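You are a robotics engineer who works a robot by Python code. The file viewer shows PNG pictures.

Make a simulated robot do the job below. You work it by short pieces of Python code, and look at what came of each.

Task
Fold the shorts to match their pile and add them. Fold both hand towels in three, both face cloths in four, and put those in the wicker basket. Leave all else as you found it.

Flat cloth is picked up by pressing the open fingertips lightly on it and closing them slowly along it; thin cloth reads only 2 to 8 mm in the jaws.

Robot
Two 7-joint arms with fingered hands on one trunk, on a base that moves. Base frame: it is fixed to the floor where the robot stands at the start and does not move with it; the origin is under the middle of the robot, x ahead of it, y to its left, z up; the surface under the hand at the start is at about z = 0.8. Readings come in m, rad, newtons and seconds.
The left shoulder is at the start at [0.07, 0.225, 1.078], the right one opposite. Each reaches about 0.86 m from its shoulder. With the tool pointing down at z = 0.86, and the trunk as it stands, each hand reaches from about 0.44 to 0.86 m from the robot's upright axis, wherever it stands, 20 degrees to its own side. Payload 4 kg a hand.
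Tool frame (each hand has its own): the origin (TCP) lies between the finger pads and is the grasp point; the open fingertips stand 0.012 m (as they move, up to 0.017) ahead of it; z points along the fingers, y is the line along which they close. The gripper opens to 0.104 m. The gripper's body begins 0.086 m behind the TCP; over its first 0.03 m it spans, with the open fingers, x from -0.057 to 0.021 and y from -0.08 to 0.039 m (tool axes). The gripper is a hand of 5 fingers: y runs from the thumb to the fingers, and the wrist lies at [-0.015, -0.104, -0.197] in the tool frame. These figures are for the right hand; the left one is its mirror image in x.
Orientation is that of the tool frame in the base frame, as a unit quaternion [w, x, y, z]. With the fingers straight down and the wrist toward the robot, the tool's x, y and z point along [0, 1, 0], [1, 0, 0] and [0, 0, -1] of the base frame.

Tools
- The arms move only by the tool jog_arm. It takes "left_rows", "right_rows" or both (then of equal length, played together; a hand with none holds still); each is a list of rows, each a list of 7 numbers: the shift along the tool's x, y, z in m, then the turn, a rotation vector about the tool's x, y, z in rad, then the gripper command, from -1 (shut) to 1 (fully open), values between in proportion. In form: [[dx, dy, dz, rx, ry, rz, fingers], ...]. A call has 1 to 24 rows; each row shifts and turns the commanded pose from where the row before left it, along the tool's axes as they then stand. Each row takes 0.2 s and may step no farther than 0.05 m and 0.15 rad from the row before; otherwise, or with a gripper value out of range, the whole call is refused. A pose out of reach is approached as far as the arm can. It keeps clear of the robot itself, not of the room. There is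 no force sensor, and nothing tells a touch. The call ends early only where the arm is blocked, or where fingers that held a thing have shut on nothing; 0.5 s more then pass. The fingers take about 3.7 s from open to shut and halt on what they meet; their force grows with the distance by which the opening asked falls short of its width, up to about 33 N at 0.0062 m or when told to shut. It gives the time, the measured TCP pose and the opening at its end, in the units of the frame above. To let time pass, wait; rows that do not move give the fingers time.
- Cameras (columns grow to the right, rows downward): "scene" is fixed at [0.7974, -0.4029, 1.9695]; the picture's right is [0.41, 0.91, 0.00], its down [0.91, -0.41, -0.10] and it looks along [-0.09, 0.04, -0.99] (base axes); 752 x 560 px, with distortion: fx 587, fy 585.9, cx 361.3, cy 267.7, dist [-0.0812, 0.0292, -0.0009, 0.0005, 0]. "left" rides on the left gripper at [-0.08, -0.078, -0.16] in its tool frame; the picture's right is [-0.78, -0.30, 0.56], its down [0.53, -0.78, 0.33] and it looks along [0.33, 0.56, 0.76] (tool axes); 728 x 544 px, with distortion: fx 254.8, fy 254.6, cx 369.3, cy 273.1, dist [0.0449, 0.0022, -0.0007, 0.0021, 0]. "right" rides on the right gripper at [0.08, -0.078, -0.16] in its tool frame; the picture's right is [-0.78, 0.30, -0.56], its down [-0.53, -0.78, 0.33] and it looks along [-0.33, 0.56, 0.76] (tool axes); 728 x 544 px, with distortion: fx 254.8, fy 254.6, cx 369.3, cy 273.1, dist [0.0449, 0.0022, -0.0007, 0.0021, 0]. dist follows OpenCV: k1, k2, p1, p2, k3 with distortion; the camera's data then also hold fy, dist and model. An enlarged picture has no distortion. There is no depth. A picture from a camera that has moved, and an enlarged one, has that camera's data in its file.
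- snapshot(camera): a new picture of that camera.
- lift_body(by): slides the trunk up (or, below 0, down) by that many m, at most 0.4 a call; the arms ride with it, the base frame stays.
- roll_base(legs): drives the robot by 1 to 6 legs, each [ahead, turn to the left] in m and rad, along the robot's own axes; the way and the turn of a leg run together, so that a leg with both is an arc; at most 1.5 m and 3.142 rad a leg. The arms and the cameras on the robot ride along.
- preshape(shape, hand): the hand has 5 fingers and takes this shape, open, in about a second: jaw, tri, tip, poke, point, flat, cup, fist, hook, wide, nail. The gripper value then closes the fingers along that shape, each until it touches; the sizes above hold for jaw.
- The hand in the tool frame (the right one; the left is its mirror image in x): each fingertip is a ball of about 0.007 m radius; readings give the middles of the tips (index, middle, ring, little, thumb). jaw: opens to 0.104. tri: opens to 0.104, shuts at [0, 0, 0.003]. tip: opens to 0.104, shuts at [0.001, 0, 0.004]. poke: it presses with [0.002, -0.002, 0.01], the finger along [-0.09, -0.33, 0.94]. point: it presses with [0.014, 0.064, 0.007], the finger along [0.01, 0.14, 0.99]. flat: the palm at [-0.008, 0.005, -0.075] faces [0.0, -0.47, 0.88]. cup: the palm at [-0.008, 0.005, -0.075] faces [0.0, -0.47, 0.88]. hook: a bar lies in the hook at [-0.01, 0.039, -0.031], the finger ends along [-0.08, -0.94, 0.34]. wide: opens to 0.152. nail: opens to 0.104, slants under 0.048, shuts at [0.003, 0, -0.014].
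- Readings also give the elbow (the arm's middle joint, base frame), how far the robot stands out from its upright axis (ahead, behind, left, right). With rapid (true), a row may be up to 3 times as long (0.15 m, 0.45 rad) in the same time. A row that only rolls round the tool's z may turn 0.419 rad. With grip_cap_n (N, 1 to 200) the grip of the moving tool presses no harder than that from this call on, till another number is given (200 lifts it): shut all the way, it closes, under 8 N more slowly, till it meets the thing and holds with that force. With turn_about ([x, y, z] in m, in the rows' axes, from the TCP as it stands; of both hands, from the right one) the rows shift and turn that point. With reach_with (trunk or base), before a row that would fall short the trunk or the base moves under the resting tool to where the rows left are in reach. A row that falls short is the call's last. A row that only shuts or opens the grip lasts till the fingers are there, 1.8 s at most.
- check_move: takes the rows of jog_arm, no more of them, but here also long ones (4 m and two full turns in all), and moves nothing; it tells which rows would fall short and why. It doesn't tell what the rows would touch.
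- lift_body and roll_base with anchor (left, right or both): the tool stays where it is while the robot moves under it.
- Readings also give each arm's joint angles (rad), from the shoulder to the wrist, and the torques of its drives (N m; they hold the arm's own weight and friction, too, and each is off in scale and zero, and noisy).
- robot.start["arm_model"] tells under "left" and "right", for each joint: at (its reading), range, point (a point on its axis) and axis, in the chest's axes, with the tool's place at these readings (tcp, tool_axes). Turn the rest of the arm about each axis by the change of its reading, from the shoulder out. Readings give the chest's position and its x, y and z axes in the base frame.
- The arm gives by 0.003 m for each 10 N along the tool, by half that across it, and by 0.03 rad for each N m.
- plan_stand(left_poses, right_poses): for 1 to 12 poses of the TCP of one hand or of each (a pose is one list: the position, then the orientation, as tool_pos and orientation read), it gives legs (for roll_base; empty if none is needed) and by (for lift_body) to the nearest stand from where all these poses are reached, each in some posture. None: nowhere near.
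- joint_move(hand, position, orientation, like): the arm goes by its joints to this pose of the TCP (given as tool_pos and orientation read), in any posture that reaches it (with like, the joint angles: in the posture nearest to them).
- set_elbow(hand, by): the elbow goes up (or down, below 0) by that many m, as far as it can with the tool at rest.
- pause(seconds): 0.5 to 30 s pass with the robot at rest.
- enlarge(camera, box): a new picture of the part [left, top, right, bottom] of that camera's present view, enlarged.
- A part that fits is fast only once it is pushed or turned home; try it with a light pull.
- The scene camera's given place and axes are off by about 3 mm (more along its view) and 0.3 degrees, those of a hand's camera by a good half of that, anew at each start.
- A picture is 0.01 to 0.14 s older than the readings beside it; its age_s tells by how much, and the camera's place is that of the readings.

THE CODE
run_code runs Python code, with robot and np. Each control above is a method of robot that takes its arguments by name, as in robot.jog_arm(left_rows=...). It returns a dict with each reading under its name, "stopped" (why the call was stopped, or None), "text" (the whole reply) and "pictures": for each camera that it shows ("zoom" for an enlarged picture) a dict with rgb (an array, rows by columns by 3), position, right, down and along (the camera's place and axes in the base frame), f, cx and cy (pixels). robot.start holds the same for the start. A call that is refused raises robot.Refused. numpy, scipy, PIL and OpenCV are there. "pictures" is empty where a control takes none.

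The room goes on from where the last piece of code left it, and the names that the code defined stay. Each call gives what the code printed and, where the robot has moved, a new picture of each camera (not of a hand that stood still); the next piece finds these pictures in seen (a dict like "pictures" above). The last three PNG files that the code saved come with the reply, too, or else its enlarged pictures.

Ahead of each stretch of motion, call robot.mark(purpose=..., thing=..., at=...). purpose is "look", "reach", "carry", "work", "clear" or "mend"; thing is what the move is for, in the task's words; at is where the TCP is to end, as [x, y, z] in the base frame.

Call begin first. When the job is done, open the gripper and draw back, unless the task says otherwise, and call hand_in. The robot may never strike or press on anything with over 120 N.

Request:
begin()

```text
The code runs in /workdir/runs/start0.
time: 0.0
left_tool_pos: [0.5753, 0.2051, 0.8935]
left_orientation: [0.0, 0.707, 0.707, 0.0]
left_grip_width: 0.1035
left_shape: jaw
left_fingertips: [[-0.0057, 0.0576, 0.0029], [0.0111, 0.0591, 0.004], [0.0277, 0.0602, -0.0003], [0.0437, 0.0575, -0.0181], [-0.0001, -0.0591, 0.0025]]
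left_joint angles: [0.752, 0.384, -0.33, 1.918, 0.415, -1.869, 0.445]
left_joint torques: [11.42, 1.5, 3.96, 4.83, -0.1, 0.54, -0.03]
left_elbow: [0.295, 0.342, 0.866]
right_tool_pos: [0.5832, -0.2488, 0.9426]
right_orientation: [0.001, 0.707, 0.707, 0.001]
right_grip_width: 0.1037
right_shape: jaw
right_fingertips: [[0.0056, 0.0574, 0.0033], [-0.0111, 0.059, 0.0038], [-0.028, 0.0593, 0.0006], [-0.0432, 0.057, -0.0181], [0.0001, -0.0589, 0.0012]]
right_joint angles: [1.101, 0.806, -0.733, 1.861, -2.251, 1.646, -2.431]
right_joint torques: [10.1, 2.09, 5.56, 2.93, -0.68, -0.6, -0.1]
right_elbow: [0.289, -0.454, 0.984]
trunk travel left (down, up): [-0.573, 0.367]
robot x, y, heading: [-0.0027, -0.0033, 0.001]
stands out: [0.66, 0.27, 0.41, 0.54]
chest position: [0.0002, -0.0001, 1.0781]
chest axes: [[1.0, 0.0, -0.0002], [0.0, 1.0, 0.0], [0.0002, 0.0, 1.0]]
at 0 s; pictures: scene, right, left
```

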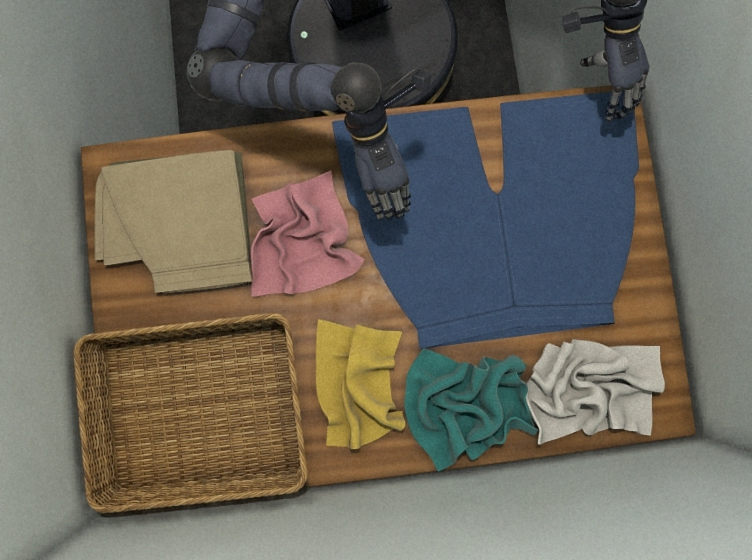

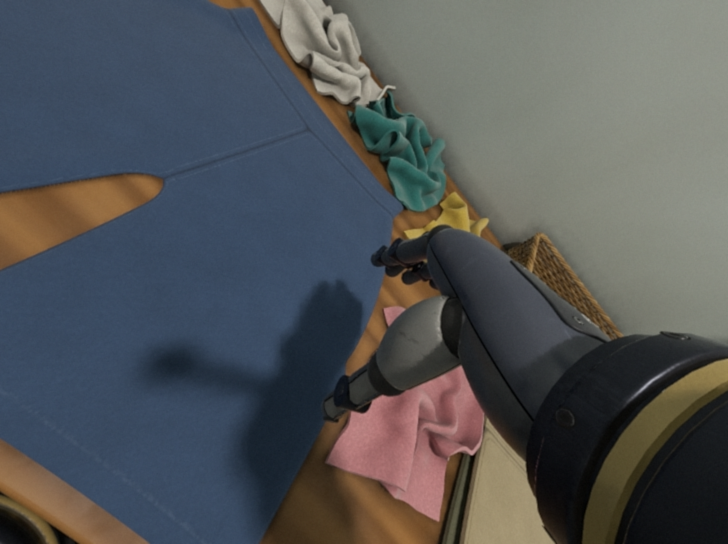

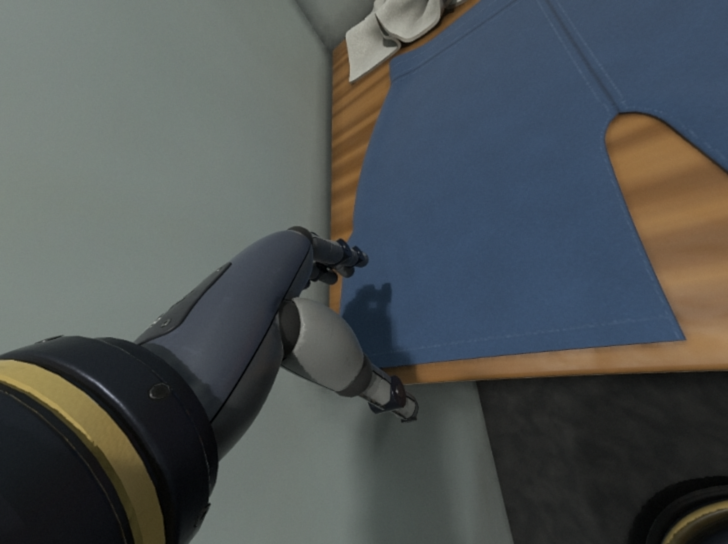

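```python
import numpy as np, cv2, json
from PIL import Image
print(robot.start.keys())
for k,v in robot.start['pictures'].items():
    print(k,{a:b for a,b in v.items() if a!='rgb'})
print(robot.start['arm_model'])
r=robot.enlarge(camera='scene',box=[80,130,380,320])
print(r['text'])
print({a:b for a,b in r['pictures']['zoom'].items() if a!='rgb'}, r['pictures']['zoom']['rgb'].shape)
r=robot.enlarge(camera='scene',box=[300,290,700,500])
r=robot.enlarge(camera='scene',box=[310,60,690,370])
```

```text
dict_keys(['stopped', 'text', 'time', 'left_tool_pos', 'left_orientation', 'left_grip_width', 'left_shape', 'left_fingertips', 'left_joint angles', 'left_joint torques', 'left_elbow', 'right_tool_pos', 'right_orientation', 'right_grip_width', 'right_shape', 'right_fingertips', 'right_joint angles', 'right_joint torques', 'right_elbow', 'trunk travel left (down, up)', 'robot x, y, heading', 'stands out', 'chest position', 'chest axes', 'pictures', 'arm_model'])
scene {'position': array([ 0.7974, -0.4029,  1.9695]), 'right': array([0.4127, 0.9109, 0.    ]), 'down': array([ 0.9061, -0.4106, -0.1021]), 'along': array([-0.093 ,  0.0421, -0.9948]), 'f': 587.0, 'cx': 361.3, 'cy': 267.7, 'fy': 585.9, 'dist': array([-0.0812,  0.0292, -0.0009,  0.0005,  0.    ]), 'model': 'radial', 'age_s': 0.046}
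right {'position': array([ 0.5054, -0.1684,  1.1028]), 'right': array([ 0.2968, -0.7755,  0.5572]), 'down': array([-0.7767, -0.5355, -0.3315]), 'along': array([ 0.5555, -0.3344, -0.7613]), 'f': 254.8, 'cx': 369.3, 'cy': 273.1, 'fy': 254.6, 'dist': array([ 0.0449,  0.0022, -0.0007,  0.0021,  0.    ]), 'model': 'radial', 'age_s': 0.045}
left {'position': array([0.4981, 0.125 , 1.0538]), 'right': array([-0.2953, -0.7776, -0.5552]), 'down': array([-0.7785,  0.5327, -0.332 ]), 'along': array([ 0.5538,  0.3341, -0.7626]), 'f': 254.8, 'cx': 369.3, 'cy': 273.1, 'fy': 254.6, 'dist': array([ 0.0449,  0.0022, -0.0007,  0.0021,  0.    ]), 'model': 'radial', 'age_s': 0.02}
{'left': {'at': [0.75224, 0.38327, -0.33039, 1.91759, 0.41591, -1.86925, 0.44419], 'range': [[-1.15192, 2.96706], [-0.40143, 2.56563], [-2.56563, 2.56563], [0.03491, 2.51327], [-2.86234, 2.86234], [-2.00713, 2.00713], [-3.00197, 3.00197]], 'point': [[0.0698, 0.155, 0.0001], [0.0698, 0.225, 0.0001], [0.1326, 0.2621, -0.067], [0.2944, 0.3424, -0.2122], [0.3624, 0.3067, -0.1463], [0.4703, 0.2203, 0.0129], [0.5035, 0.2203, -0.031]], 'axis': [[0.0, -1.0, 0.0], [0.73, 0.0, 0.6835], [-0.6339, -0.374, 0.677], [0.005, -0.8773, -0.4799], [-0.512, 0.41, -0.7548], [-0.3426, -0.9033, -0.2583], [-0.6024, 0.0001, 0.7982]], 'slides': [False, False, False, False, False, False, False], 'tcp': [0.5749, 0.2052, -0.1843], 'tool_axes': [[-0.0006, 1.0, -0.0006], [1.0, 0.0006, 0.0007], [0.0007, -0.0006, -1.0]]}, 'right': {'at': [1.10095, 0.80669, -0.73304, 1.86104, -2.25078, 1.64532, -2.43055], 'range': [[-1.15192, 2.96706], [-0.40143, 2.56563], [-2.56563, 2.56563], [0.03491, 2.51327], [-2.86234, 2.86234], [-2.00713, 2.00713], [-3.00197, 3.00197]], 'point': [[0.0698, -0.155, 0.0001], [0.0698, -0.225, 0.0001], [0.1309, -0.2964, -0.0309], [0.2887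, -0.454, -0.0944], [0.3604, -0.4007, -0.0467], [0.4781, -0.2636, 0.0618], [0.5112, -0.2636, 0.018]], 'axis': [[0.0, -1.0, 0.0], [-0.4526, 0.0, -0.8917], [0.6169, -0.722, -0.3131], [-0.1756, -0.5141, 0.8396], [0.5585, 0.6503, 0.515], [-0.5199, 0.7582, -0.3935], [0.603, -0.0005, -0.7977]], 'slides': [False, False, False, False, False, False, False], 'tcp': [0.5828, -0.2487, -0.1352], 'tool_axes': [[0.0009, 1.0, 0.0], [1.0, -0.0009, 0.0015], [0.0015, 0.0, -1.0]]}}
2.45 times; it has an f, cx and cy of its own
{'position': array([ 0.7974, -0.4029,  1.9695]), 'right': array([0.4127, 0.9109, 0.    ]), 'down': array([ 0.9061, -0.4106, -0.1021]), 'along': array([-0.093 ,  0.0421, -0.9948]), 'f': 1440.8, 'cx': 705.9, 'cy': 387.5, 'age_s': 0.046} (561, 752, 3)
at 0 s; pictures: 002_zoom.png, 003_zoom.png, 004_zoom.png
```

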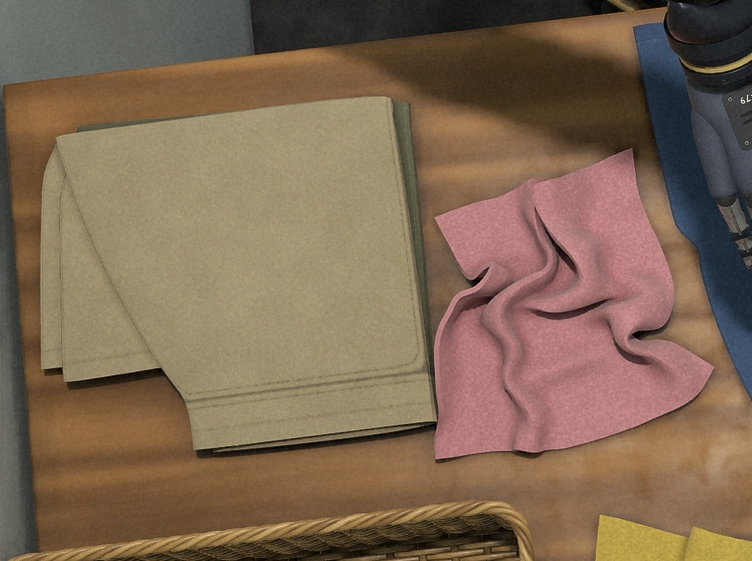

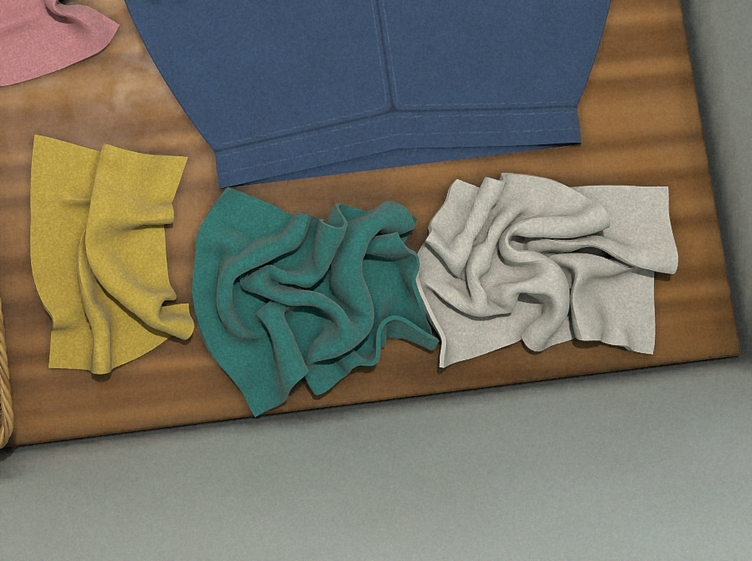

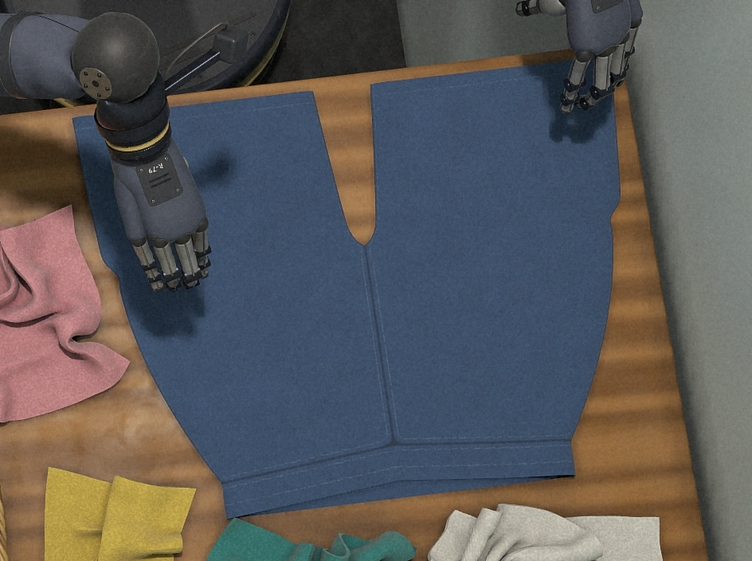

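```python
def camK(c):
    return np.array([[c['f'],0,c['cx']],[0,c.get('fy',c['f']),c['cy']],[0,0,1.]]), np.array(c.get('dist',np.zeros(5)),float)
def camR(c):
    R=np.array([c['right'],c['down'],c['along']],float)
    u,s,vt=np.linalg.svd(R); return u@vt
def ray(c,uv):
    K,D=camK(c)
    p=cv2.undistortPointsIter(np.array([[uv]],float),K,D,None,None,(cv2.TERM_CRITERIA_COUNT|cv2.TERM_CRITERIA_EPS,50,1e-9))[0,0]
    d=camR(c).T@np.array([p[0],p[1],1.]); return np.array(c['position'],float), d/np.linalg.norm(d)
def onz(c,uv,z):
    o,d=ray(c,uv); return o+d*(z-o[2])/d[2]
def proj(c,P):
    K,D=camK(c); P=np.atleast_2d(np.array(P,float))
    Q=(P-c['position'])@camR(c).T
    x=Q[:,0]/Q[:,2]; y=Q[:,1]/Q[:,2]; r2=x*x+y*y
    k=1+D[0]*r2+D[1]*r2**2+D[4]*r2**3
    xd=x*k+2*D[2]*x*y+D[3]*(r2+2*x*x); yd=y*k+D[2]*(r2+2*y*y)+2*D[3]*x*y
    out=np.stack([K[0,0]*xd+K[0,2],K[1,1]*yd+K[1,2]],1)
    out[Q[:,2]<=0.01]=-1e4
    return out
def tri(obs):
    A=np.zeros((3,3));b=np.zeros(3);rs=[]
    for c,uv in obs:
        o,d=ray(c,uv);M=np.eye(3)-np.outer(d,d);A+=M;b+=M@o;rs.append((o,M))
    p=np.linalg.solve(A,b)
    return p,[round(float(np.linalg.norm(M@(p-o))),4) for o,M in rs]
S0=robot.start['pictures']
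print('crotch',tri([(S0['scene'],(498,193)),(S0['right'],(164,180)),(S0['left'],(621,113))]))
print('hem in L',tri([(S0['scene'],(501,104)),(S0['left'],(685,340))]))
print('waist R',tri([(S0['scene'],(513,306)),(S0['right'],(309,129))]))
print('pink',tri([(S0['scene'],(331,171)),(S0['right'],(326,463))]))
print('waistL',tri([(S0['scene'],(614,323)),(S0['right'],(254,9)),(S0['left'],(391,59))]))
for uv in [(81,148),(646,89),(696,435),(310,486)]:
    print(uv,onz(S0['scene'],uv,0.8))
```

```text
crotch (array([ 0.66747021, -0.0386572 ,  0.80570941]), [0.0034, 0.0036, 0.0024])
hem in L (array([0.49935105, 0.05185464, 0.80578256]), [0.0025, 0.0025])
waist R (array([ 0.88285831, -0.11033393,  0.81186563]), [0.0015, 0.0015])
pink (array([ 0.48705501, -0.32765144,  0.8115907 ]), [0.0025, 0.0025])
waistL (array([0.9978684 , 0.05314171, 0.82283762]), [0.002, 0.0034, 0.002])
(81, 148) [ 0.21706371 -0.78323074  0.8       ]
(646, 89) [0.58996059 0.35303213 0.8       ]
(696, 435) [1.2725396  0.11759579 0.8       ]
(310, 486) [ 1.03778137 -0.62188446  0.8       ]
at 0 s; pictures: none, as the robot has not moved
```

```python
TH=np.radians(-18.2)
U=np.array([np.cos(TH),np.sin(TH),0]);V=np.array([-np.sin(TH),np.cos(TH),0]);Z=np.array([0,0,1.])
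def T2B(u,v,z): return u*U+v*V+z*Z
def B2T(p): p=np.array(p,float); return np.array([p@U,p@V,p[2]])
def ortho(c,u0=0.35,u1=1.25,v0=-0.75,v1=0.6,z=0.803,res=0.001,grid=0.05,name='map.png',marks=None):
    # robot view: u up, v to the left
    us=np.arange(u1,u0,-res);vs=np.arange(v1,v0,-res)
    UU,VV=np.meshgrid(us,vs,indexing='ij')
    P=UU.reshape(-1,1)*U+VV.reshape(-1,1)*V+z*Z
    px=proj(c,P).reshape(len(us),len(vs),2).astype(np.float32)
    im=cv2.remap(c['rgb'],px[...,0],px[...,1],cv2.INTER_CUBIC)
    raw=im.copy()
    if grid:
        ov=im.copy()
        for u in np.arange(np.ceil(u0/grid)*grid,u1,grid):
            y=int(round((u1-u)/res)); cv2.line(ov,(0,y),(im.shape[1],y),(255,255,255),1)
        for v in np.arange(np.ceil(v0/grid)*grid,v1,grid):
            x=int(round((v1-v)/res)); cv2.line(ov,(x,0),(x,im.shape[0]),(255,255,255),1)
        im=cv2.addWeighted(ov,0.22,im,0.78,0)
        for u in np.arange(np.ceil(u0/grid)*grid,u1,grid):
            y=int(round((u1-u)/res)); cv2.putText(im,'%.2f'%u,(2,y+4),cv2.FONT_HERSHEY_SIMPLEX,0.4,(255,255,0),1,cv2.LINE_AA)
        for v in np.arange(np.ceil(v0/grid)*grid,v1,grid):
            x=int(round((v1-v)/res)); cv2.putText(im,'%.2f'%v,(x-16,12),cv2.FONT_HERSHEY_SIMPLEX,0.4,(255,255,0),1,cv2.LINE_AA)
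    if marks is not None:
        for m in marks:
            cv2.circle(im,(int(round((v1-m[1])/res)),int(round((u1-m[0])/res))),4,(255,0,0),-1)
    if name: Image.fromarray(im).save(name)
    return raw
ortho(S0['scene']);
for n,uv in dict(tNR=(81,148),tNL=(646,89),tFL=(696,435),tF=(310,486)).items(): print(n,B2T(onz(S0['scene'],uv,0.8)).round(3))
```

```text
tNR [ 0.451 -0.676  0.8  ]
tNL [0.45 0.52 0.8 ]
tFL [1.172 0.509 0.8  ]
tF [ 1.18  -0.267  0.8  ]
at 0 s; pictures: map.png
```

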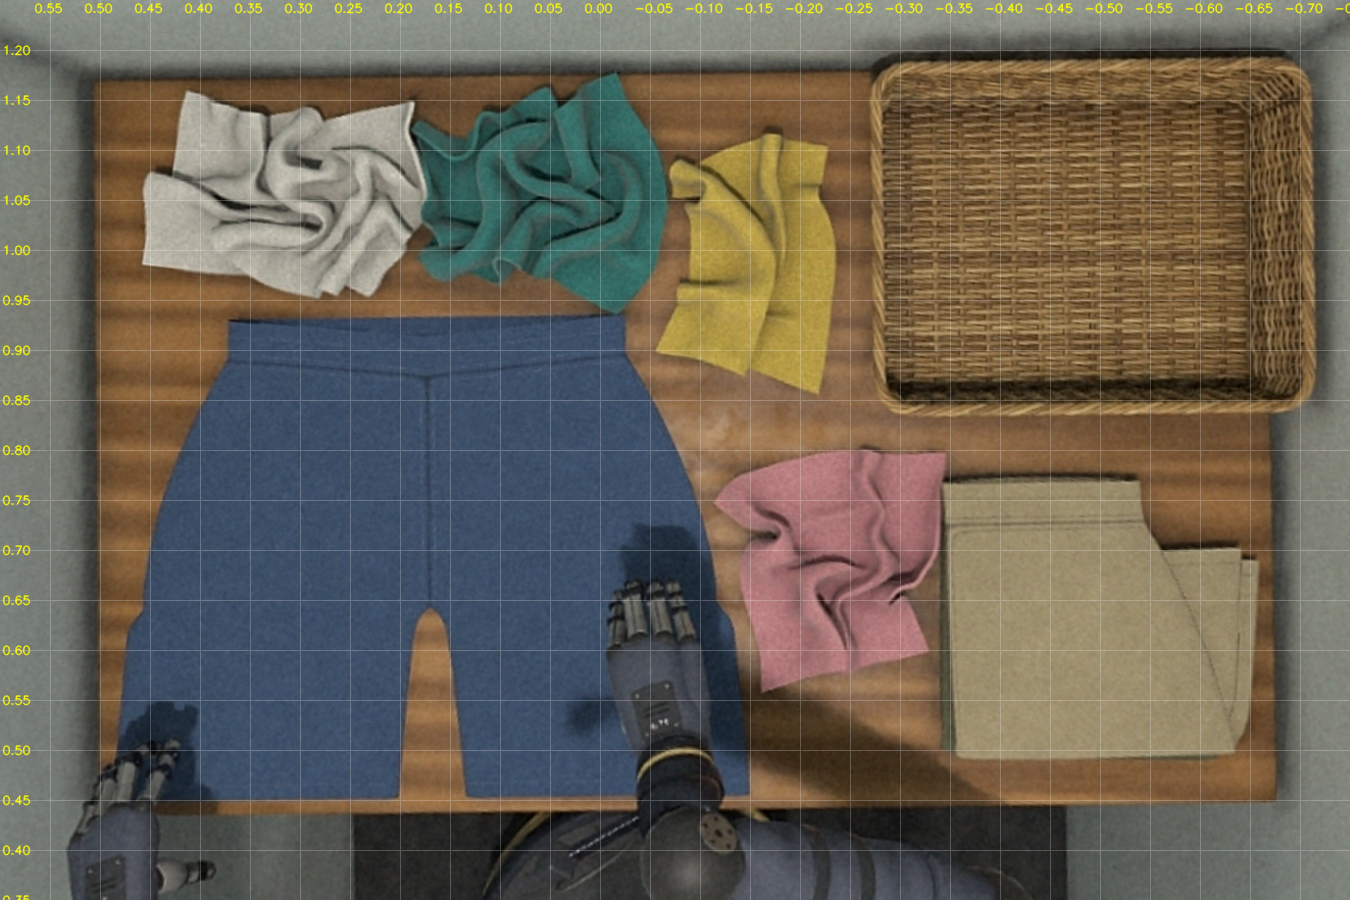

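```python
r1=robot.enlarge(camera='scene',box=[85,200,205,300])
r2=robot.enlarge(camera='scene',box=[165,210,285,300])
r3=robot.enlarge(camera='right',box=[400,380,600,544])
```

```text
at 0 s; pictures: 005_zoom.png, 006_zoom.png, 007_zoom.png
```

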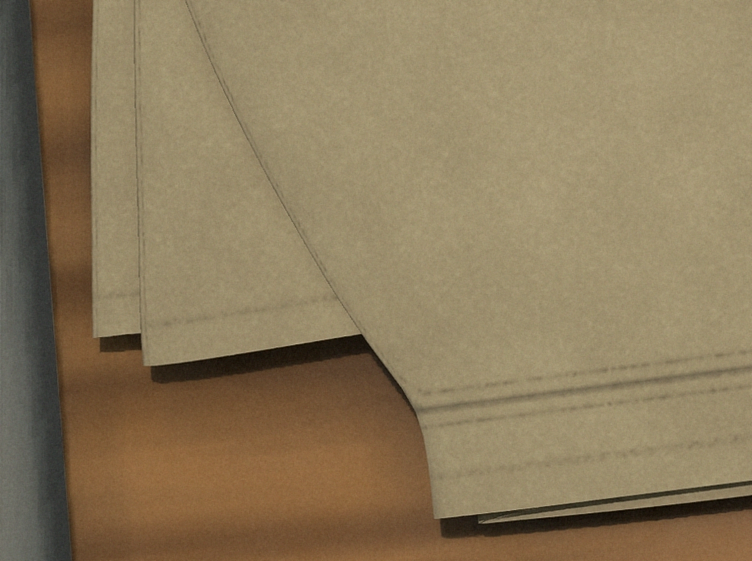

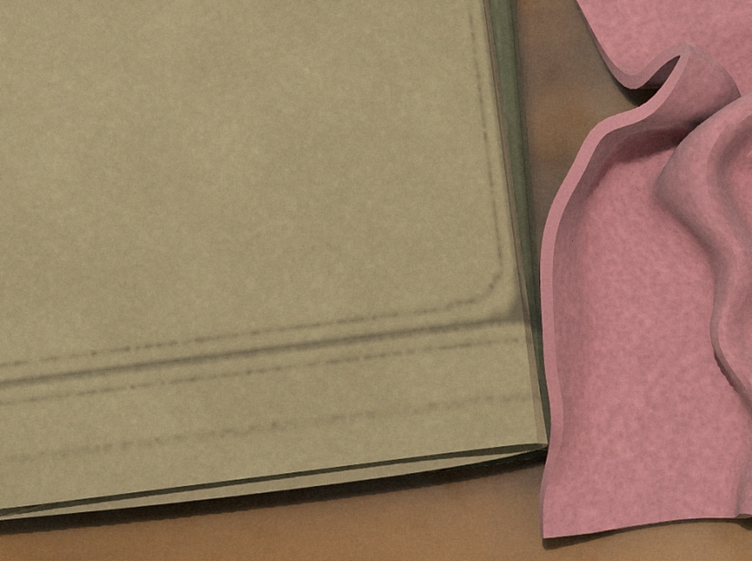

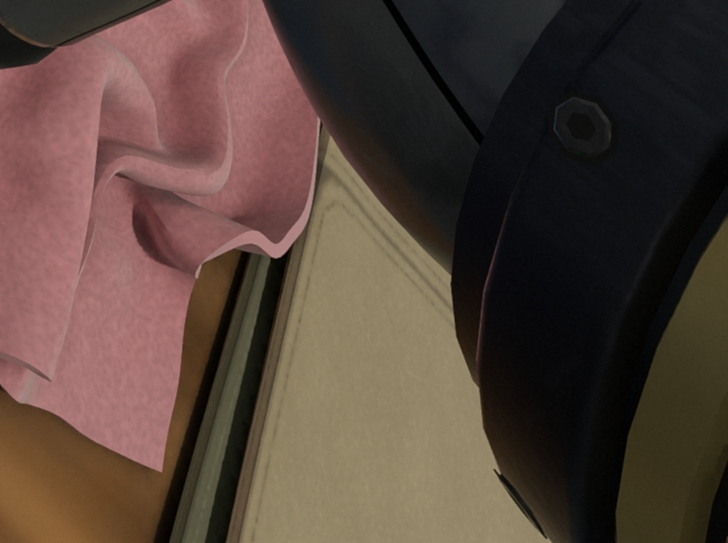

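```python
r4=robot.enlarge(camera='scene',box=[80,135,260,230])
r5=robot.enlarge(camera='scene',box=[150,0,560,160])
r6=robot.enlarge(camera='left',box=[280,300,728,544])
```

```text
at 0 s; pictures: 008_zoom.png, 009_zoom.png, 010_zoom.png
```

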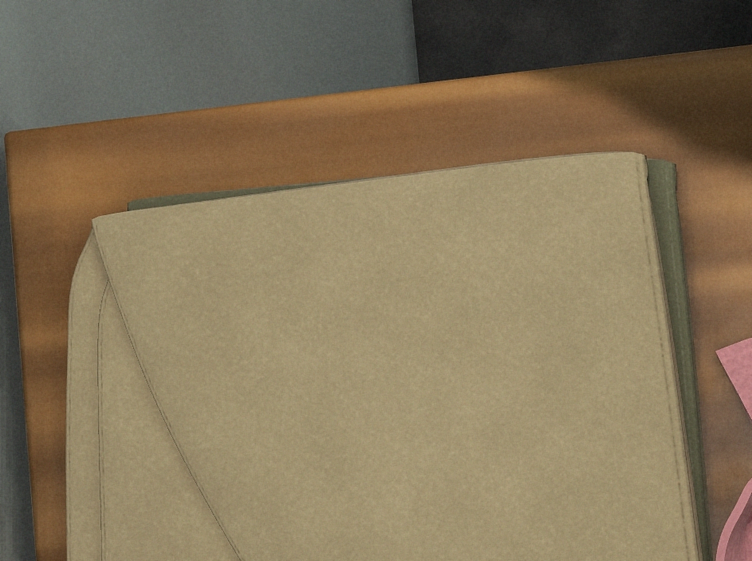

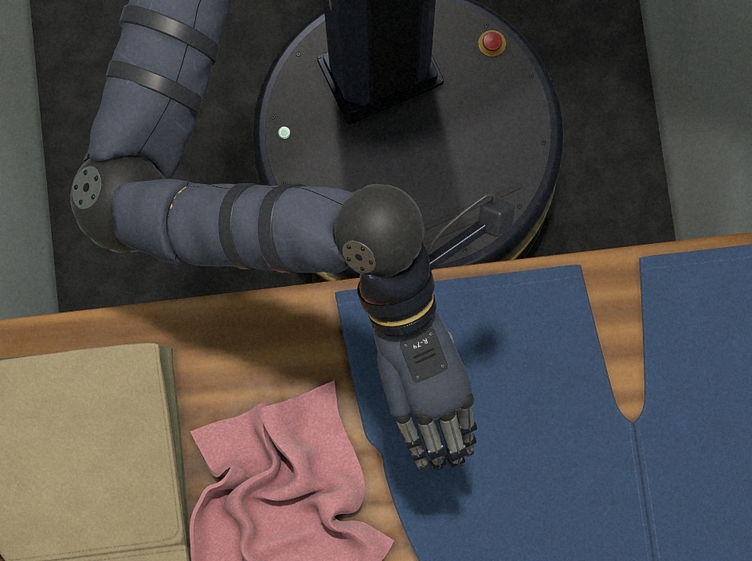

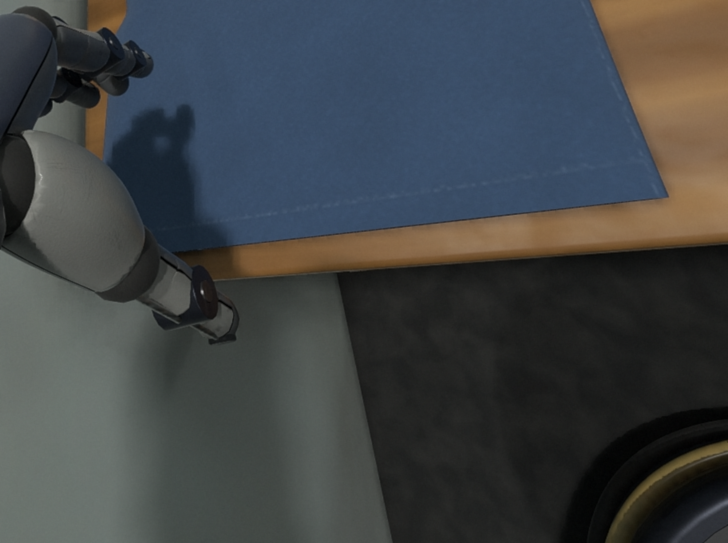

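```python
Zs=lambda r:r['pictures']['zoom']
z5,z6,z4,z3,z2,z1=Zs(r5),Zs(r6),Zs(r4),Zs(r3),Zs(r2),Zs(r1)
for uv in [(32,10),(58,305),(642,10),(677,235)]:
    print('wall foot',B2T(onz(z5,uv,0)).round(3))
for uv in [(338,274),(391,540)]:
    print('left wall foot',B2T(onz(z6,uv,0)).round(3))
print('hem inner L',tri([(z5,(640,257)),(z6,(667,197))]))
print('pink corner',tri([(z5,(191,432)),(z3,(162,471))]))
print('pile stitch corner',tri([(z2,(497,292)),(z3,(329,203))]))
p,_=tri([(z2,(497,292)),(z3,(329,203))]);print(B2T(p))
# table edge on left cam and scene
for z in (0.79,0.8,0.81):
    print(z,[B2T(onz(z6,uv,z)).round(4) for uv in [(340,272),(720,246)]],[B2T(onz(z5,uv,z)).round(4) for uv in [(600,245),(750,233),(60,314)]])
```

```text
wall foot [-0.479 -0.699  0.   ]
wall foot [ 0.13  -0.693 -0.   ]
wall foot [-0.348  0.508  0.   ]
wall foot [0.12  0.514 0.   ]
left wall foot [0.459 0.514 0.   ]
left wall foot [0.041 0.513 0.   ]
hem inner L (array([0.49838572, 0.05192758, 0.80776904]), [0.0036, 0.0036])
pink corner (array([ 0.47345453, -0.49723076,  0.81012751]), [0.0026, 0.0026])
pile stitch corner (array([ 0.57841061, -0.55454986,  0.8311133 ]), [0.0019, 0.0019])
[ 0.7226792  -0.34614904  0.8311133 ]
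0.79 [array([0.4412, 0.3332, 0.79  ]), array([0.4426, 0.1955, 0.79  ])] [array([0.4285, 0.1636, 0.79  ]), array([0.4329, 0.3392, 0.79  ]), array([ 0.4434, -0.4673,  0.79  ])]
0.8 [array([0.4409, 0.331 , 0.8   ]), array([0.4423, 0.1985, 0.8   ])] [array([0.4324, 0.1611, 0.8   ]), array([0.4367, 0.3351, 0.8   ]), array([ 0.4471, -0.4645,  0.8   ])]
0.81 [array([0.4406, 0.3287, 0.81  ]), array([0.442 , 0.2015, 0.81  ])] [array([0.4362, 0.1586, 0.81  ]), array([0.4406, 0.3311, 0.81  ]), array([ 0.4508, -0.4616,  0.81  ])]
at 0 s; pictures: none, as the robot has not moved
```

```python
from scipy.spatial.transform import Rotation as Rot, Slerp
from scipy.optimize import least_squares
AM=robot.start['arm_model']
def q2R(q): return Rot.from_quat([q[1],q[2],q[3],q[0]]).as_matrix()
def R2q(R):
    q=Rot.from_matrix(R).as_quat(); return [q[3],q[0],q[1],q[2]]
def rv(a): return Rot.from_rotvec(a).as_matrix()
def rodr(a,t):
    K=np.array([[0,-a[2],a[1]],[a[2],0,-a[0]],[-a[1],a[0],0]]); return np.eye(3)+np.sin(t)*K+(1-np.cos(t))*K@K
class Arm:
    def __init__(s,h):
        m=AM[h]; s.at=np.array(m['at']); s.rng=np.array(m['range']); s.pt=np.array(m['point']); s.ax=np.array(m['axis']); s.ax/=np.linalg.norm(s.ax,axis=1)[:,None]
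        s.tcp=np.array(m['tcp']); s.R0=np.array(m['tool_axes']).T; s.h=h
    def fk(s,q):
        R=np.eye(3);t=np.zeros(3);P=[];A=[]
        for i in range(7):
            P.append(R@s.pt[i]+t);A.append(R@s.ax[i])
            Ri=rodr(s.ax[i],q[i]-s.at[i]); t=R@(s.pt[i]-Ri@s.pt[i])+t; R=R@Ri
        return R@s.tcp+t,R@s.R0,np.array(P),np.array(A)
    def ik(s,p,R,q0,it=60,elb=None,w=0.3):
        q=np.array(q0,float)
        for k in range(it):
            pp,RR,P,A=s.fk(q)
            e=np.r_[p-pp,0.3*Rot.from_matrix(R@RR.T).as_rotvec()]
            J=np.vstack([np.cross(A,pp-P).T,0.3*A.T])
            Ji=J.T@np.linalg.inv(J@J.T+1e-5*np.eye(6)); dq=Ji@e
            if elb is not None and k<it-8:
                Je=np.cross(A,P[3]-P).T; Je[:,3:]=0
                N=np.eye(7)-Ji@J; dq+=N@(Je.T@(elb-P[3]))*6*w
            n=np.abs(dq).max()
            if n>0.3:dq*=0.3/n
            q=np.clip(q+dq,s.rng[:,0]+0.03,s.rng[:,1]-0.03)
            if elb is None and np.linalg.norm(e)<1e-4:break
        pp,RR,P,A=s.fk(q)
        return q,np.linalg.norm(np.r_[p-pp,0.3*Rot.from_matrix(R@RR.T).as_rotvec()]),P
ARM={h:Arm(h) for h in('left','right')}
def ori(yaw,tilt=0,roll=0):
    """yaw: direction of tool y from table U (deg, left +); tilt: fingers swing forward; roll: fingers swing to the left"""
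    a=TH+np.radians(yaw); y=np.array([np.cos(a),np.sin(a),0]); z=-Z; x=np.cross(y,z)
    R=np.array([x,y,z]).T
    return R@rv([-np.radians(tilt),0,0])@rv([0,np.radians(roll),0])
print(ori(18.2,20,0).round(2),ori(18.2,0,20).round(2))
for h in ARM:
    p,R,P,A=ARM[h].fk(np.array(robot.start[h+'_joint angles'])); print(h,p,np.linalg.norm(P[1]-P[3]),np.linalg.norm(P[3]-P[5]))
    q=ARM[h].at.copy(); q[3]=0.04; p,R,P,A=ARM[h].fk(q); print(np.linalg.norm(P[1]-P[5]))
def pose(u,v,z,yaw,tilt=0,roll=0): return (T2B(u,v,z),ori(yaw,tilt,roll))
def plist(P): return [float(x) for x in np.r_[P[0],R2q(P[1])]]
Ls=[pose(.48,.455,.815,70),pose(.48,.17,1.09,10),pose(.48,-.11,.83,-20)]
Rs=[pose(.905,.345,.815,50),pose(.905,.17,.98,45,15),pose(.905,0,.83,40,30)]
r=robot.plan_stand(left_poses=[plist(p) for p in Ls],right_poses=[plist(p) for p in Rs]); print(r)
r=robot.plan_stand(right_poses=[plist(pose(1.15,.0,.815,0))]); print(r)
```

```text
[[ 0.    0.94  0.34]
 [ 1.    0.    0.  ]
 [ 0.    0.34 -0.94]] [[ 0.    1.    0.  ]
 [ 0.94  0.    0.34]
 [ 0.34  0.   -0.94]]
left [ 0.57499769  0.20569424 -0.18418807] 0.3306043109681733 0.3106754376519943
0.6407042089438297
right [ 0.58275788 -0.2485044  -0.13522224] 0.33058805169646266 0.3106814453516832
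0.640692093521342
{'stopped': None, 'text': 'legs: [[0.0, -0.464], [0.3354, 0.0], [0.0, 1.511]]\nby: 0.2', 'legs': [[0.0, -0.464], [0.3354, 0.0], [0.0, 1.511]], 'by': 0.2, 'pictures': {}}
{'stopped': None, 'text': 'legs: [[0.45, 0.0]]\nby: 0.0', 'legs': [[0.45, 0.0]], 'by': 0.0, 'pictures': {}}
at 0 s; pictures: scene
```

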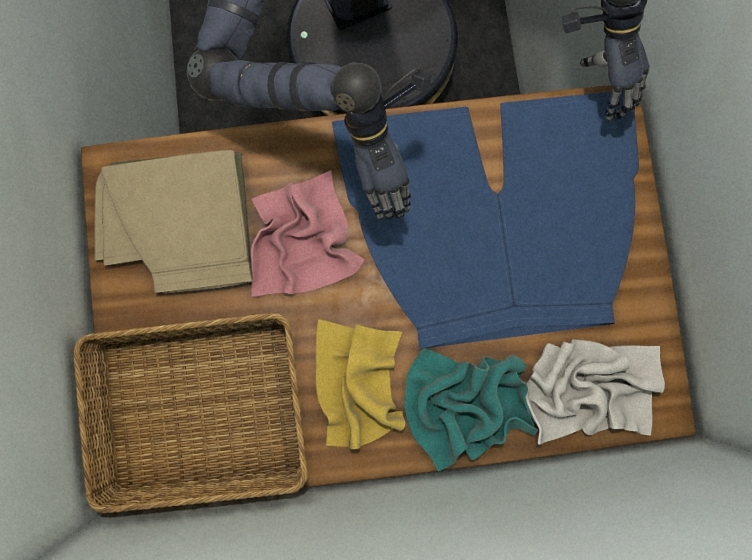

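```python
def segd(p1,q1,p2,q2):
    t=np.linspace(0,1,9)[:,None]; A=p1+(q1-p1)*t; d=q2-p2; L=d@d+1e-12
    s=np.clip((A-p2)@d/L,0,1)[:,None]; return np.linalg.norm(A-(p2+s*d),axis=1).min()
def chestT(ub,vb,hd,hz):
    return T2B(ub,vb,hz),rv([0,0,TH+np.radians(hd)])
def caps(h,q,ch):
    p,R,P,A=ARM[h].fk(q); c,C=ch; W=lambda x:c+C@x; m=1 if h=='right' else -1
    tl=lambda x,y,z:W(p+R@np.array([m*x,y,z]))
    return [(W(P[1]),W(P[3]),0.055),(W(P[3]),W(P[5]),0.047),(W(P[5]),tl(-0.018,-0.01,-0.09),0.045),(tl(-0.018,0.02,-0.07),tl(-0.018,0.02,-0.02),0.035),(tl(0.08,-0.078,-0.16),tl(0.0,-0.07,-0.15),0.025)]
def clear(qL,qR,ch):
    a=caps('left',qL,ch);b=caps('right',qR,ch)
    d=min(segd(x[0],x[1],y[0],y[1])-x[2]-y[2] for x in a for y in b)
    w=min(min(0.513-e@V-x[2],e@V+0.696-x[2]) for x in a[:3]+b[:3] for e in x[:2])
    c,C=ch
    tr=min(segd(x[0],x[1],c+C@np.array([0,s*0.06,0.05]),c+C@np.array([0,s*0.06,-0.35]))-x[2]-0.11 for x in a[1:]+b[1:] for s in(-1,1))
    return d,w,tr
def solve(h,P,ch,q0=None,elb=None):
    c,C=ch; p=C.T@(P[0]-c); R=C.T@P[1]
    if q0 is None:q0=ARM[h].at
    return ARM[h].ik(p,R,q0,elb=elb)
def evalstand(L,Rr,ch):
    best=None
    sl=[solve('left',L,ch,elb=np.array(e)) for e in([0.3,0.2,-0.3],[0.25,0.45,-0.15])]
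    sr=[solve('right',Rr,ch,elb=np.array(e)) for e in([0.3,-0.45,-0.15],[0.25,-0.5,0.1])]
    for a in sl:
        for b in sr:
            e=max(a[1],b[1]); cl=clear(a[0],b[0],ch); sc=min(cl)-(1 if e>0.002 else 0)-e
            if best is None or sc>best[0]:best=(sc,e,cl,a[0],b[0])
    return best
import time;t0=time.time()
for vb in(-0.1,0.0,0.08):
  for hd in(20,35,50):
    for hz in(1.12,1.25):
      ch=chestT(0.16,vb,hd,hz)
      print(vb,hd,hz,[ (round(b[1],3),np.round(b[2],2).tolist()) for b in (evalstand(L,Rr,ch) for L,Rr in zip(Ls,Rs))])
print(time.time()-t0)
```

```text
-0.1 20 1.12 [(np.float64(0.197), [0.18, 0.02, 0.09]), (np.float64(0.001), [0.21, 0.04, 0.18]), (np.float64(0.0), [0.1, 0.23, 0.06])]
-0.1 20 1.25 [(np.float64(0.257), [0.16, 0.02, 0.04]), (np.float64(0.017), [0.2, 0.06, 0.17]), (np.float64(0.0), [0.14, 0.22, 0.06])]
-0.1 35 1.12 [(np.float64(0.113), [0.16, 0.02, 0.12]), (np.float64(0.0), [0.21, 0.06, 0.19]), (np.float64(0.0), [0.07, 0.25, 0.05])]
-0.1 35 1.25 [(np.float64(0.178), [0.16, 0.02, 0.22]), (np.float64(0.0), [0.21, 0.06, 0.17]), (np.float64(0.001), [0.13, 0.24, 0.05])]
-0.1 50 1.12 [(np.float64(0.075), [0.21, 0.02, 0.16]), (np.float64(0.0), [0.21, 0.09, 0.18]), (np.float64(0.0), [0.05, 0.25, 0.04])]
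-0.1 50 1.25 [(np.float64(0.242), [0.11, 0.02, 0.14]), (np.float64(0.0), [0.19, 0.09, 0.17]), (np.float64(0.0), [0.12, 0.26, 0.04])]
0.0 20 1.12 [(np.float64(0.131), [0.17, 0.02, 0.05]), (np.float64(0.001), [0.21, -0.0, 0.13]), (np.float64(0.0), [0.05, 0.22, 0.05])]
0.0 20 1.25 [(np.float64(0.238), [0.12, 0.02, 0.0]), (np.float64(0.009), [0.19, -0.0, 0.11]), (np.float64(0.0), [0.11, 0.21, 0.05])]
0.0 35 1.12 [(np.float64(0.189), [0.16, 0.02, 0.11]), (np.float64(0.0), [0.19, 0.02, 0.13]), (np.float64(0.018), [0.04, 0.22, 0.04])]
0.0 35 1.25 [(np.float64(0.133), [0.19, 0.02, 0.1]), (np.float64(0.0), [0.15, 0.02, 0.12]), (np.float64(0.0), [0.11, 0.22, 0.02])]
0.0 50 1.12 [(np.float64(0.0), [0.22, 0.02, 0.15]), (np.float64(0.0), [0.14, 0.04, 0.12]), (np.float64(0.104), [0.06, 0.22, 0.01])]
0.0 50 1.25 [(np.float64(0.042), [0.22, 0.02, 0.14]), (np.float64(0.0), [0.09, 0.04, 0.11]), (np.float64(0.129), [0.12, 0.24, -0.01])]
0.08 20 1.12 [(np.float64(0.258), [0.14, 0.02, 0.05]), (np.float64(0.0), [0.16, -0.01, 0.11]), (np.float64(0.058), [0.06, 0.14, 0.07])]
0.08 20 1.25 [(np.float64(0.228), [0.16, 0.02, 0.09]), (np.float64(0.001), [0.13, -0.01, 0.08]), (np.float64(0.0), [0.1, 0.14, 0.04])]
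0.08 35 1.12 [(np.float64(0.009), [0.22, 0.02, 0.09]), (np.float64(0.0), [0.13, 0.0, 0.1]), (np.float64(0.153), [0.09, 0.15, 0.03])]
0.08 35 1.25 [(np.float64(0.128), [0.22, 0.02, 0.14]), (np.float64(0.001), [0.08, -0.0, 0.07]), (np.float64(0.08), [0.14, 0.15, -0.0])]
0.08 50 1.12 [(np.float64(0.0), [0.22, 0.02, 0.15]), (np.float64(0.0), [0.08, 0.02, 0.08]), (np.float64(0.202), [0.1, 0.18, -0.06])]
0.08 50 1.25 [(np.float64(0.0), [0.22, 0.02, 0.14]), (np.float64(0.0), [0.02, 0.02, 0.05]), (np.float64(0.162), [0.17, 0.18, -0.07])]
3.561016082763672
at 0 s; pictures: none, as the robot has not moved
```

```python
STATE=robot.start
def cur(h,st=None):
    st=st or STATE; return (np.array(st[h+'_tool_pos'],float),q2R(st[h+'_orientation']))
def rowto(A,B,g):
    return [float(x) for x in np.r_[A[1].T@(B[0]-A[0]),Rot.from_matrix(A[1].T@B[1]).as_rotvec(),g]]
def curchest(st=None):
    st=st or STATE; x,y,hd=st['robot x, y, heading']; return np.array([x,y,st['chest position'][2]]),rv([0,0,hd])
def emul(P,ch):
    c,C=ch;c0,C0=curchest(); return (c0+C0@(C.T@(P[0]-c)),C0@C.T@P[1])
def chk(Lp,Rp,ch=None):
    kw={}
    for h,Ps in(('left',Lp),('right',Rp)):
        if not Ps: continue
        A=cur(h);rows=[]
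        for i,P in enumerate(Ps):
            c=ch[i] if isinstance(ch,list) else ch
            B=emul(P,c) if c is not None else P
            rows.append(rowto(A,B,0));A=B
        kw[h+'_rows']=rows
    return robot.check_move(**kw)
Ls=[pose(.48,.455,.87,60),pose(.48,.455,.815,60),pose(.48,.33,1.0,40),pose(.48,.17,1.08,15),pose(.48,-.02,1.0,-10),pose(.48,-.11,.83,-20)]
Rs=[pose(.905,.345,.87,55),pose(.905,.345,.815,55),pose(.905,.27,.93,55,10),pose(.905,.17,.98,50,20),pose(.905,.05,.93,45,30),pose(.905,0,.83,45,35)]
for st in [(0.16,-0.02,48,1.14),(0.16,0.03,42,1.14),(0.16,-0.04,55,1.14)]:
    r=chk(Ls,Rs,chestT(*st)); print(st,r['text'])
print(r.keys())
```

```text
(0.16, -0.02, 48, 1.14) left hand would fall short: row 5, 6 (row 5: the arm would meet the robot's body; short by 0.026 m and 0.052 rad; no clear posture reaches the last pose from here; it does with the base -0.2 m ahead and 0.0 to the left and the trunk moved by -0.15; it does with the tool turned by [-0.192, 0.489, 0.0] rad about the base axes; with reach_with the robot looks for a place from which the rows are in reach)
right hand would fall short: row 1, 2, 6 (row 1: joint 7 at its end (1 is at the shoulder); short by 0.006 m and 0.0 rad; another posture of the arm reaches the last pose; with reach_with the robot looks for a place from which the rows are in reach)
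left fingertips at the last pose, as now bent (base frame): [[0.161, -0.357, 0.765], [0.177, -0.352, 0.764], [0.193, -0.346, 0.768], [0.206, -0.338, 0.787], [0.123, -0.247, 0.766]]
right fingertips at the last pose, as now bent (base frame): [[0.56, -0.539, 0.799], [0.561, -0.557, 0.799], [0.557, -0.573, 0.802], [0.544, -0.588, 0.817], [0.463, -0.54, 0.733]]
(0.16, 0.03, 42, 1.14) left hand would fall short: row 5, 6 (row 5: the arm would meet the robot's body; short by 0.073 m and 0.157 rad; no clear posture reaches the last pose from here; with reach_with the robot looks for a place from which the rows are in reach)
right hand would fall short: row 1, 2, 6 (row 1: joint 7 at its end (1 is at the shoulder); short by 0.007 m and 0.0 rad; another posture of the arm reaches the last pose; with reach_with the robot looks for a place from which the rows are in reach)
left fingertips at the last pose, as now bent (base frame): [[0.164, -0.376, 0.765], [0.179, -0.368, 0.764], [0.195, -0.361, 0.768], [0.207, -0.352, 0.787], [0.114, -0.27, 0.766]]
right fingertips at the last pose, as now bent (base frame): [[0.58, -0.515, 0.799], [0.582, -0.532, 0.799], [0.58, -0.549, 0.802], [0.569, -0.564, 0.817], [0.484, -0.526, 0.733]]
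(0.16, -0.04, 55, 1.14) left hand would fall short: row 5, 6 (row 5: the arm would meet the robot's body; short by 0.027 m and 0.052 rad; no clear posture reaches the last pose from here; it does with the base -0.2 m ahead and 0.0 to the left; with reach_with the robot looks for a place from which the rows are in reach)
right hand would fall short: row 6 (row 6: joint 3, 5 at its end (1 is at the shoulder); short by 0.01 m and 0.017 rad; another posture of the arm reaches the last pose; with reach_with the robot looks for a place from which the rows are in reach)
left fingertips at the last pose, as now bent (base frame): [[0.133, -0.363, 0.765], [0.15, -0.36, 0.764], [0.167, -0.356, 0.768], [0.18, -0.35, 0.787], [0.109, -0.249, 0.766]]
right fingertips at the last pose, as now bent (base frame): [[0.507, -0.593, 0.799], [0.505, -0.61, 0.799], [0.5, -0.626, 0.802], [0.485, -0.639, 0.817], [0.411, -0.582, 0.733]]
dict_keys(['stopped', 'text', 'left hand would fall short', 'right hand would fall short', 'left fingertips at the last pose, as now bent (base frame)', 'right fingertips at the last pose, as now bent (base frame)', 'pictures'])
at 0 s; pictures: scene
```

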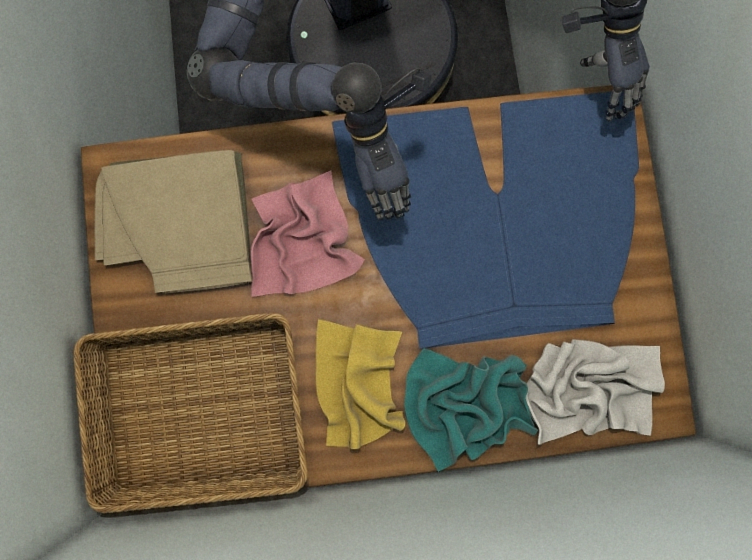

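```python
def short(r):
    return ' | '.join(k[:5]+': '+str(r[k])[:150] for k in r if 'short' in k) or r['text'][:60]
Ls=[pose(.48,.455,.87,60),pose(.48,.455,.815,60),pose(.48,.33,1.0,40),pose(.48,.17,1.08,15),pose(.48,.17,1.08,15),pose(.48,-.02,1.0,-10),pose(.48,-.11,.83,-20)]
Rs=[pose(.905,.345,.87,55),pose(.905,.345,.815,55),pose(.905,.27,.93,55,10),pose(.905,.17,.98,45,35),pose(.905,.17,.98,45,35),pose(.905,.05,.93,40,35),pose(.905,0,.83,40,35)]
for s1,s2 in [((0.16,0.02,45,1.12),(0.04,-0.065,25,1.12)),((0.16,0.02,45,1.12),(0.06,-0.06,32,1.12)),((0.16,0.02,45,1.12),(0.06,-0.08,45,1.12)),((0.16,0.02,45,1.078),(0.04,-0.065,25,1.078)),((0.15,0.05,42,1.12),(0.04,-0.02,22,1.12))]:
    ch=[chestT(*s1)]*4+[chestT(*s2)]*3
    print(s1,s2);print('  ',short(chk(Ls,None,ch)))
    qL=ARM['left'].at.copy();qR=np.array([1.1,0.806,-0.733,1.861,0.89,-1.645,0.71])
    for L,Rr,c in zip(Ls,Rs,ch):
        qL,eL,_=solve('left',L,c,qL);qR,eR,_=solve('right',Rr,c,qR)
        print('     ',round(eL,3),round(eR,3),np.round(clear(qL,qR,c),2),qL.round(2),qR.round(2))
```

```text
(0.16, 0.02, 45, 1.12) (0.04, -0.065, 25, 1.12)
   every row is in reach
left fingertips at the last pose, as n
      0.0 0.0 [0.24 0.01 0.19] [ 0.66  0.14 -0.65  1.94  0.   -1.97  0.85] [ 1.19  0.49 -0.81  0.86  0.94 -1.1   0.01]
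      0.0 0.0 [0.24 0.01 0.17] [ 0.56  0.17 -0.68  1.9  -0.04 -1.83  0.9 ] [ 1.12  0.47 -0.82  0.8   0.93 -1.   -0.03]
      0.0 0.0 [ 0.24 -0.05  0.19] [ 1.4   0.28 -1.15  2.11  0.92 -1.98  1.43] [ 1.04  0.81 -0.7   1.33  1.   -1.09  0.12]
      0.0 0.0 [0.13 0.03 0.11] [ 1.6  -0.08 -1.05  2.05  1.15 -1.98  1.37] [ 0.52  1.23 -0.42  1.83  0.66 -0.63  0.68]
      0.0 0.0 [0.2  0.07 0.25] [ 1.53  0.36 -1.    1.92  1.06 -1.9   1.12] [ 1.36  0.17 -0.79  0.44  1.25 -0.46 -0.46]
      0.0 0.0 [0.12 0.17 0.19] [ 1.43  0.01 -1.21  1.88  0.93 -1.69  1.07] [ 1.13  0.53 -0.87  0.93  1.08 -0.43 -0.09]
      0.0 0.0 [0.04 0.22 0.17] [ 1.18 -0.13 -1.54  1.7   0.64 -1.36  1.04] [ 0.99  0.57 -0.89  0.82  1.59 -0.26 -0.62]
(0.16, 0.02, 45, 1.12) (0.06, -0.06, 32, 1.12)
   every row is in reach
left fingertips at the last pose, as n
      0.0 0.0 [0.24 0.01 0.19] [ 0.66  0.14 -0.65  1.94  0.   -1.97  0.85] [ 1.19  0.49 -0.81  0.86  0.94 -1.1   0.01]
      0.0 0.0 [0.24 0.01 0.17] [ 0.56  0.17 -0.68  1.9  -0.04 -1.83  0.9 ] [ 1.12  0.47 -0.82  0.8   0.93 -1.   -0.03]
      0.0 0.0 [ 0.24 -0.05  0.19] [ 1.4   0.28 -1.15  2.11  0.92 -1.98  1.43] [ 1.04  0.81 -0.7   1.33  1.   -1.09  0.12]
      0.0 0.0 [0.13 0.03 0.11] [ 1.6  -0.08 -1.05  2.05  1.15 -1.98  1.37] [ 0.52  1.23 -0.42  1.83  0.66 -0.63  0.68]
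      0.0 0.0 [0.2  0.07 0.24] [ 1.54  0.24 -1.03  1.89  1.06 -1.88  1.12] [ 1.17  0.49 -0.77  0.96  0.9  -0.56  0.02]
      0.0 0.0 [0.1  0.17 0.16] [ 1.44 -0.11 -1.23  1.85  0.94 -1.66  1.06] [ 0.93  0.77 -0.71  1.23  0.87 -0.5   0.15]
      0.0 0.0 [0.04 0.22 0.14] [ 1.19 -0.25 -1.6   1.67  0.66 -1.33  1.04] [ 0.81  0.84 -0.83  1.13  1.14 -0.22 -0.05]
(0.16, 0.02, 45, 1.12) (0.06, -0.08, 45, 1.12)
   left : row 7 (row 7: the arm would meet the robot's body; short by 0.057 m and 0.035 rad; no clear posture reaches the last pose from here; it does with the 
      0.0 0.0 [0.24 0.01 0.19] [ 0.66  0.14 -0.65  1.94  0.   -1.97  0.85] [ 1.19  0.49 -0.81  0.86  0.94 -1.1   0.01]
      0.0 0.0 [0.24 0.01 0.17] [ 0.56  0.17 -0.68  1.9  -0.04 -1.83  0.9 ] [ 1.12  0.47 -0.82  0.8   0.93 -1.   -0.03]
      0.0 0.0 [ 0.24 -0.05  0.19] [ 1.4   0.28 -1.15  2.11  0.92 -1.98  1.43] [ 1.04  0.81 -0.7   1.33  1.   -1.09  0.12]
      0.0 0.0 [0.13 0.03 0.11] [ 1.6  -0.08 -1.05  2.05  1.15 -1.98  1.37] [ 0.52  1.23 -0.42  1.83  0.66 -0.63  0.68]
      0.0 0.0 [0.2  0.1  0.24] [ 1.57  0.03 -1.08  1.69  1.05 -1.73  0.96] [ 1.    0.82 -0.64  1.21  0.8  -0.61  0.22]
      0.0 0.0 [0.08 0.19 0.15] [ 1.46 -0.27 -1.26  1.71  0.98 -1.54  0.9 ] [ 0.66  1.09 -0.53  1.42  0.78 -0.47  0.41]
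      0.021 0.0 [0.05 0.23 0.13] [ 1.16 -0.37 -1.62  1.55  0.71 -1.24  0.86] [ 0.43  1.11 -0.53  1.32  0.75 -0.18  0.45]
(0.16, 0.02, 45, 1.078) (0.04, -0.065, 25, 1.078)
   every row is in reach
left fingertips at the last pose, as n
      0.028 0.0 [0.23 0.01 0.23] [ 0.85  0.23 -0.76  1.95  0.23 -1.98  1.02] [ 1.26  0.5  -0.8   0.88  0.94 -1.18  0.01]
      0.0 0.0 [0.24 0.01 0.22] [ 0.75  0.27 -0.81  1.93  0.18 -1.92  1.06] [ 1.17  0.49 -0.81  0.85  0.93 -1.08 -0.  ]
      0.0 0.0 [ 0.25 -0.05  0.2 ] [ 1.53  0.28 -1.13  2.06  1.05 -1.98  1.44] [ 1.12  0.8  -0.69  1.33  1.01 -1.18  0.11]
      0.0 0.0 [0.16 0.03 0.13] [ 1.73 -0.07 -1.    1.97  1.26 -1.96  1.36] [ 0.63  1.24 -0.42  1.84  0.77 -0.72  0.6 ]
      0.0 0.0 [0.2  0.07 0.26] [ 1.64  0.35 -0.99  1.85  1.14 -1.92  1.11] [ 1.41  0.17 -0.74  0.46  1.15 -0.53 -0.39]
      0.0 0.0 [0.13 0.17 0.19] [ 1.54 -0.   -1.16  1.84  1.04 -1.7   1.07] [ 1.16  0.52 -0.77  0.96  1.01 -0.54 -0.08]
      0.0 0.0 [0.03 0.22 0.17] [ 1.28 -0.14 -1.5   1.73  0.74 -1.4   1.06] [ 0.99  0.59 -0.78  0.92  1.3  -0.36 -0.38]
(0.15, 0.05, 42, 1.12) (0.04, -0.02, 22, 1.12)
   every row is in reach
left fingertips at the last pose, as n
      0.02 0.0 [0.23 0.01 0.17] [ 0.6   0.09 -0.63  1.99 -0.1  -1.98  0.84] [ 1.2   0.47 -0.81  0.84  0.97 -1.1  -0.05]
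      0.0 0.0 [0.24 0.01 0.15] [ 0.5   0.13 -0.66  1.94 -0.13 -1.88  0.89] [ 1.13  0.45 -0.82  0.77  0.96 -0.99 -0.09]
      0.002 0.0 [ 0.22 -0.07  0.18] [ 1.47  0.26 -1.22  2.12  0.97 -1.98  1.56] [ 1.05  0.78 -0.7   1.3   1.03 -1.09  0.05]
      0.0 0.0 [0.12 0.02 0.11] [ 1.66 -0.11 -1.1   2.02  1.17 -1.96  1.46] [ 0.55  1.2  -0.43  1.78  0.77 -0.61  0.54]
      0.0 0.0 [0.2  0.04 0.23] [ 1.59  0.33 -1.07  1.95  1.1  -1.93  1.27] [ 1.32  0.21 -0.77  0.54  1.27 -0.5  -0.48]
      0.0 0.0 [0.1  0.15 0.17] [ 1.5  -0.05 -1.27  1.84  0.95 -1.68  1.19] [ 1.11  0.52 -0.79  0.92  1.19 -0.47 -0.27]
      0.0 0.0 [0.   0.21 0.17] [ 1.24 -0.21 -1.61  1.63  0.67 -1.34  1.16] [ 0.95  0.52 -0.71  0.78  1.63 -0.37 -0.83]
at 0 s; pictures: scene
```

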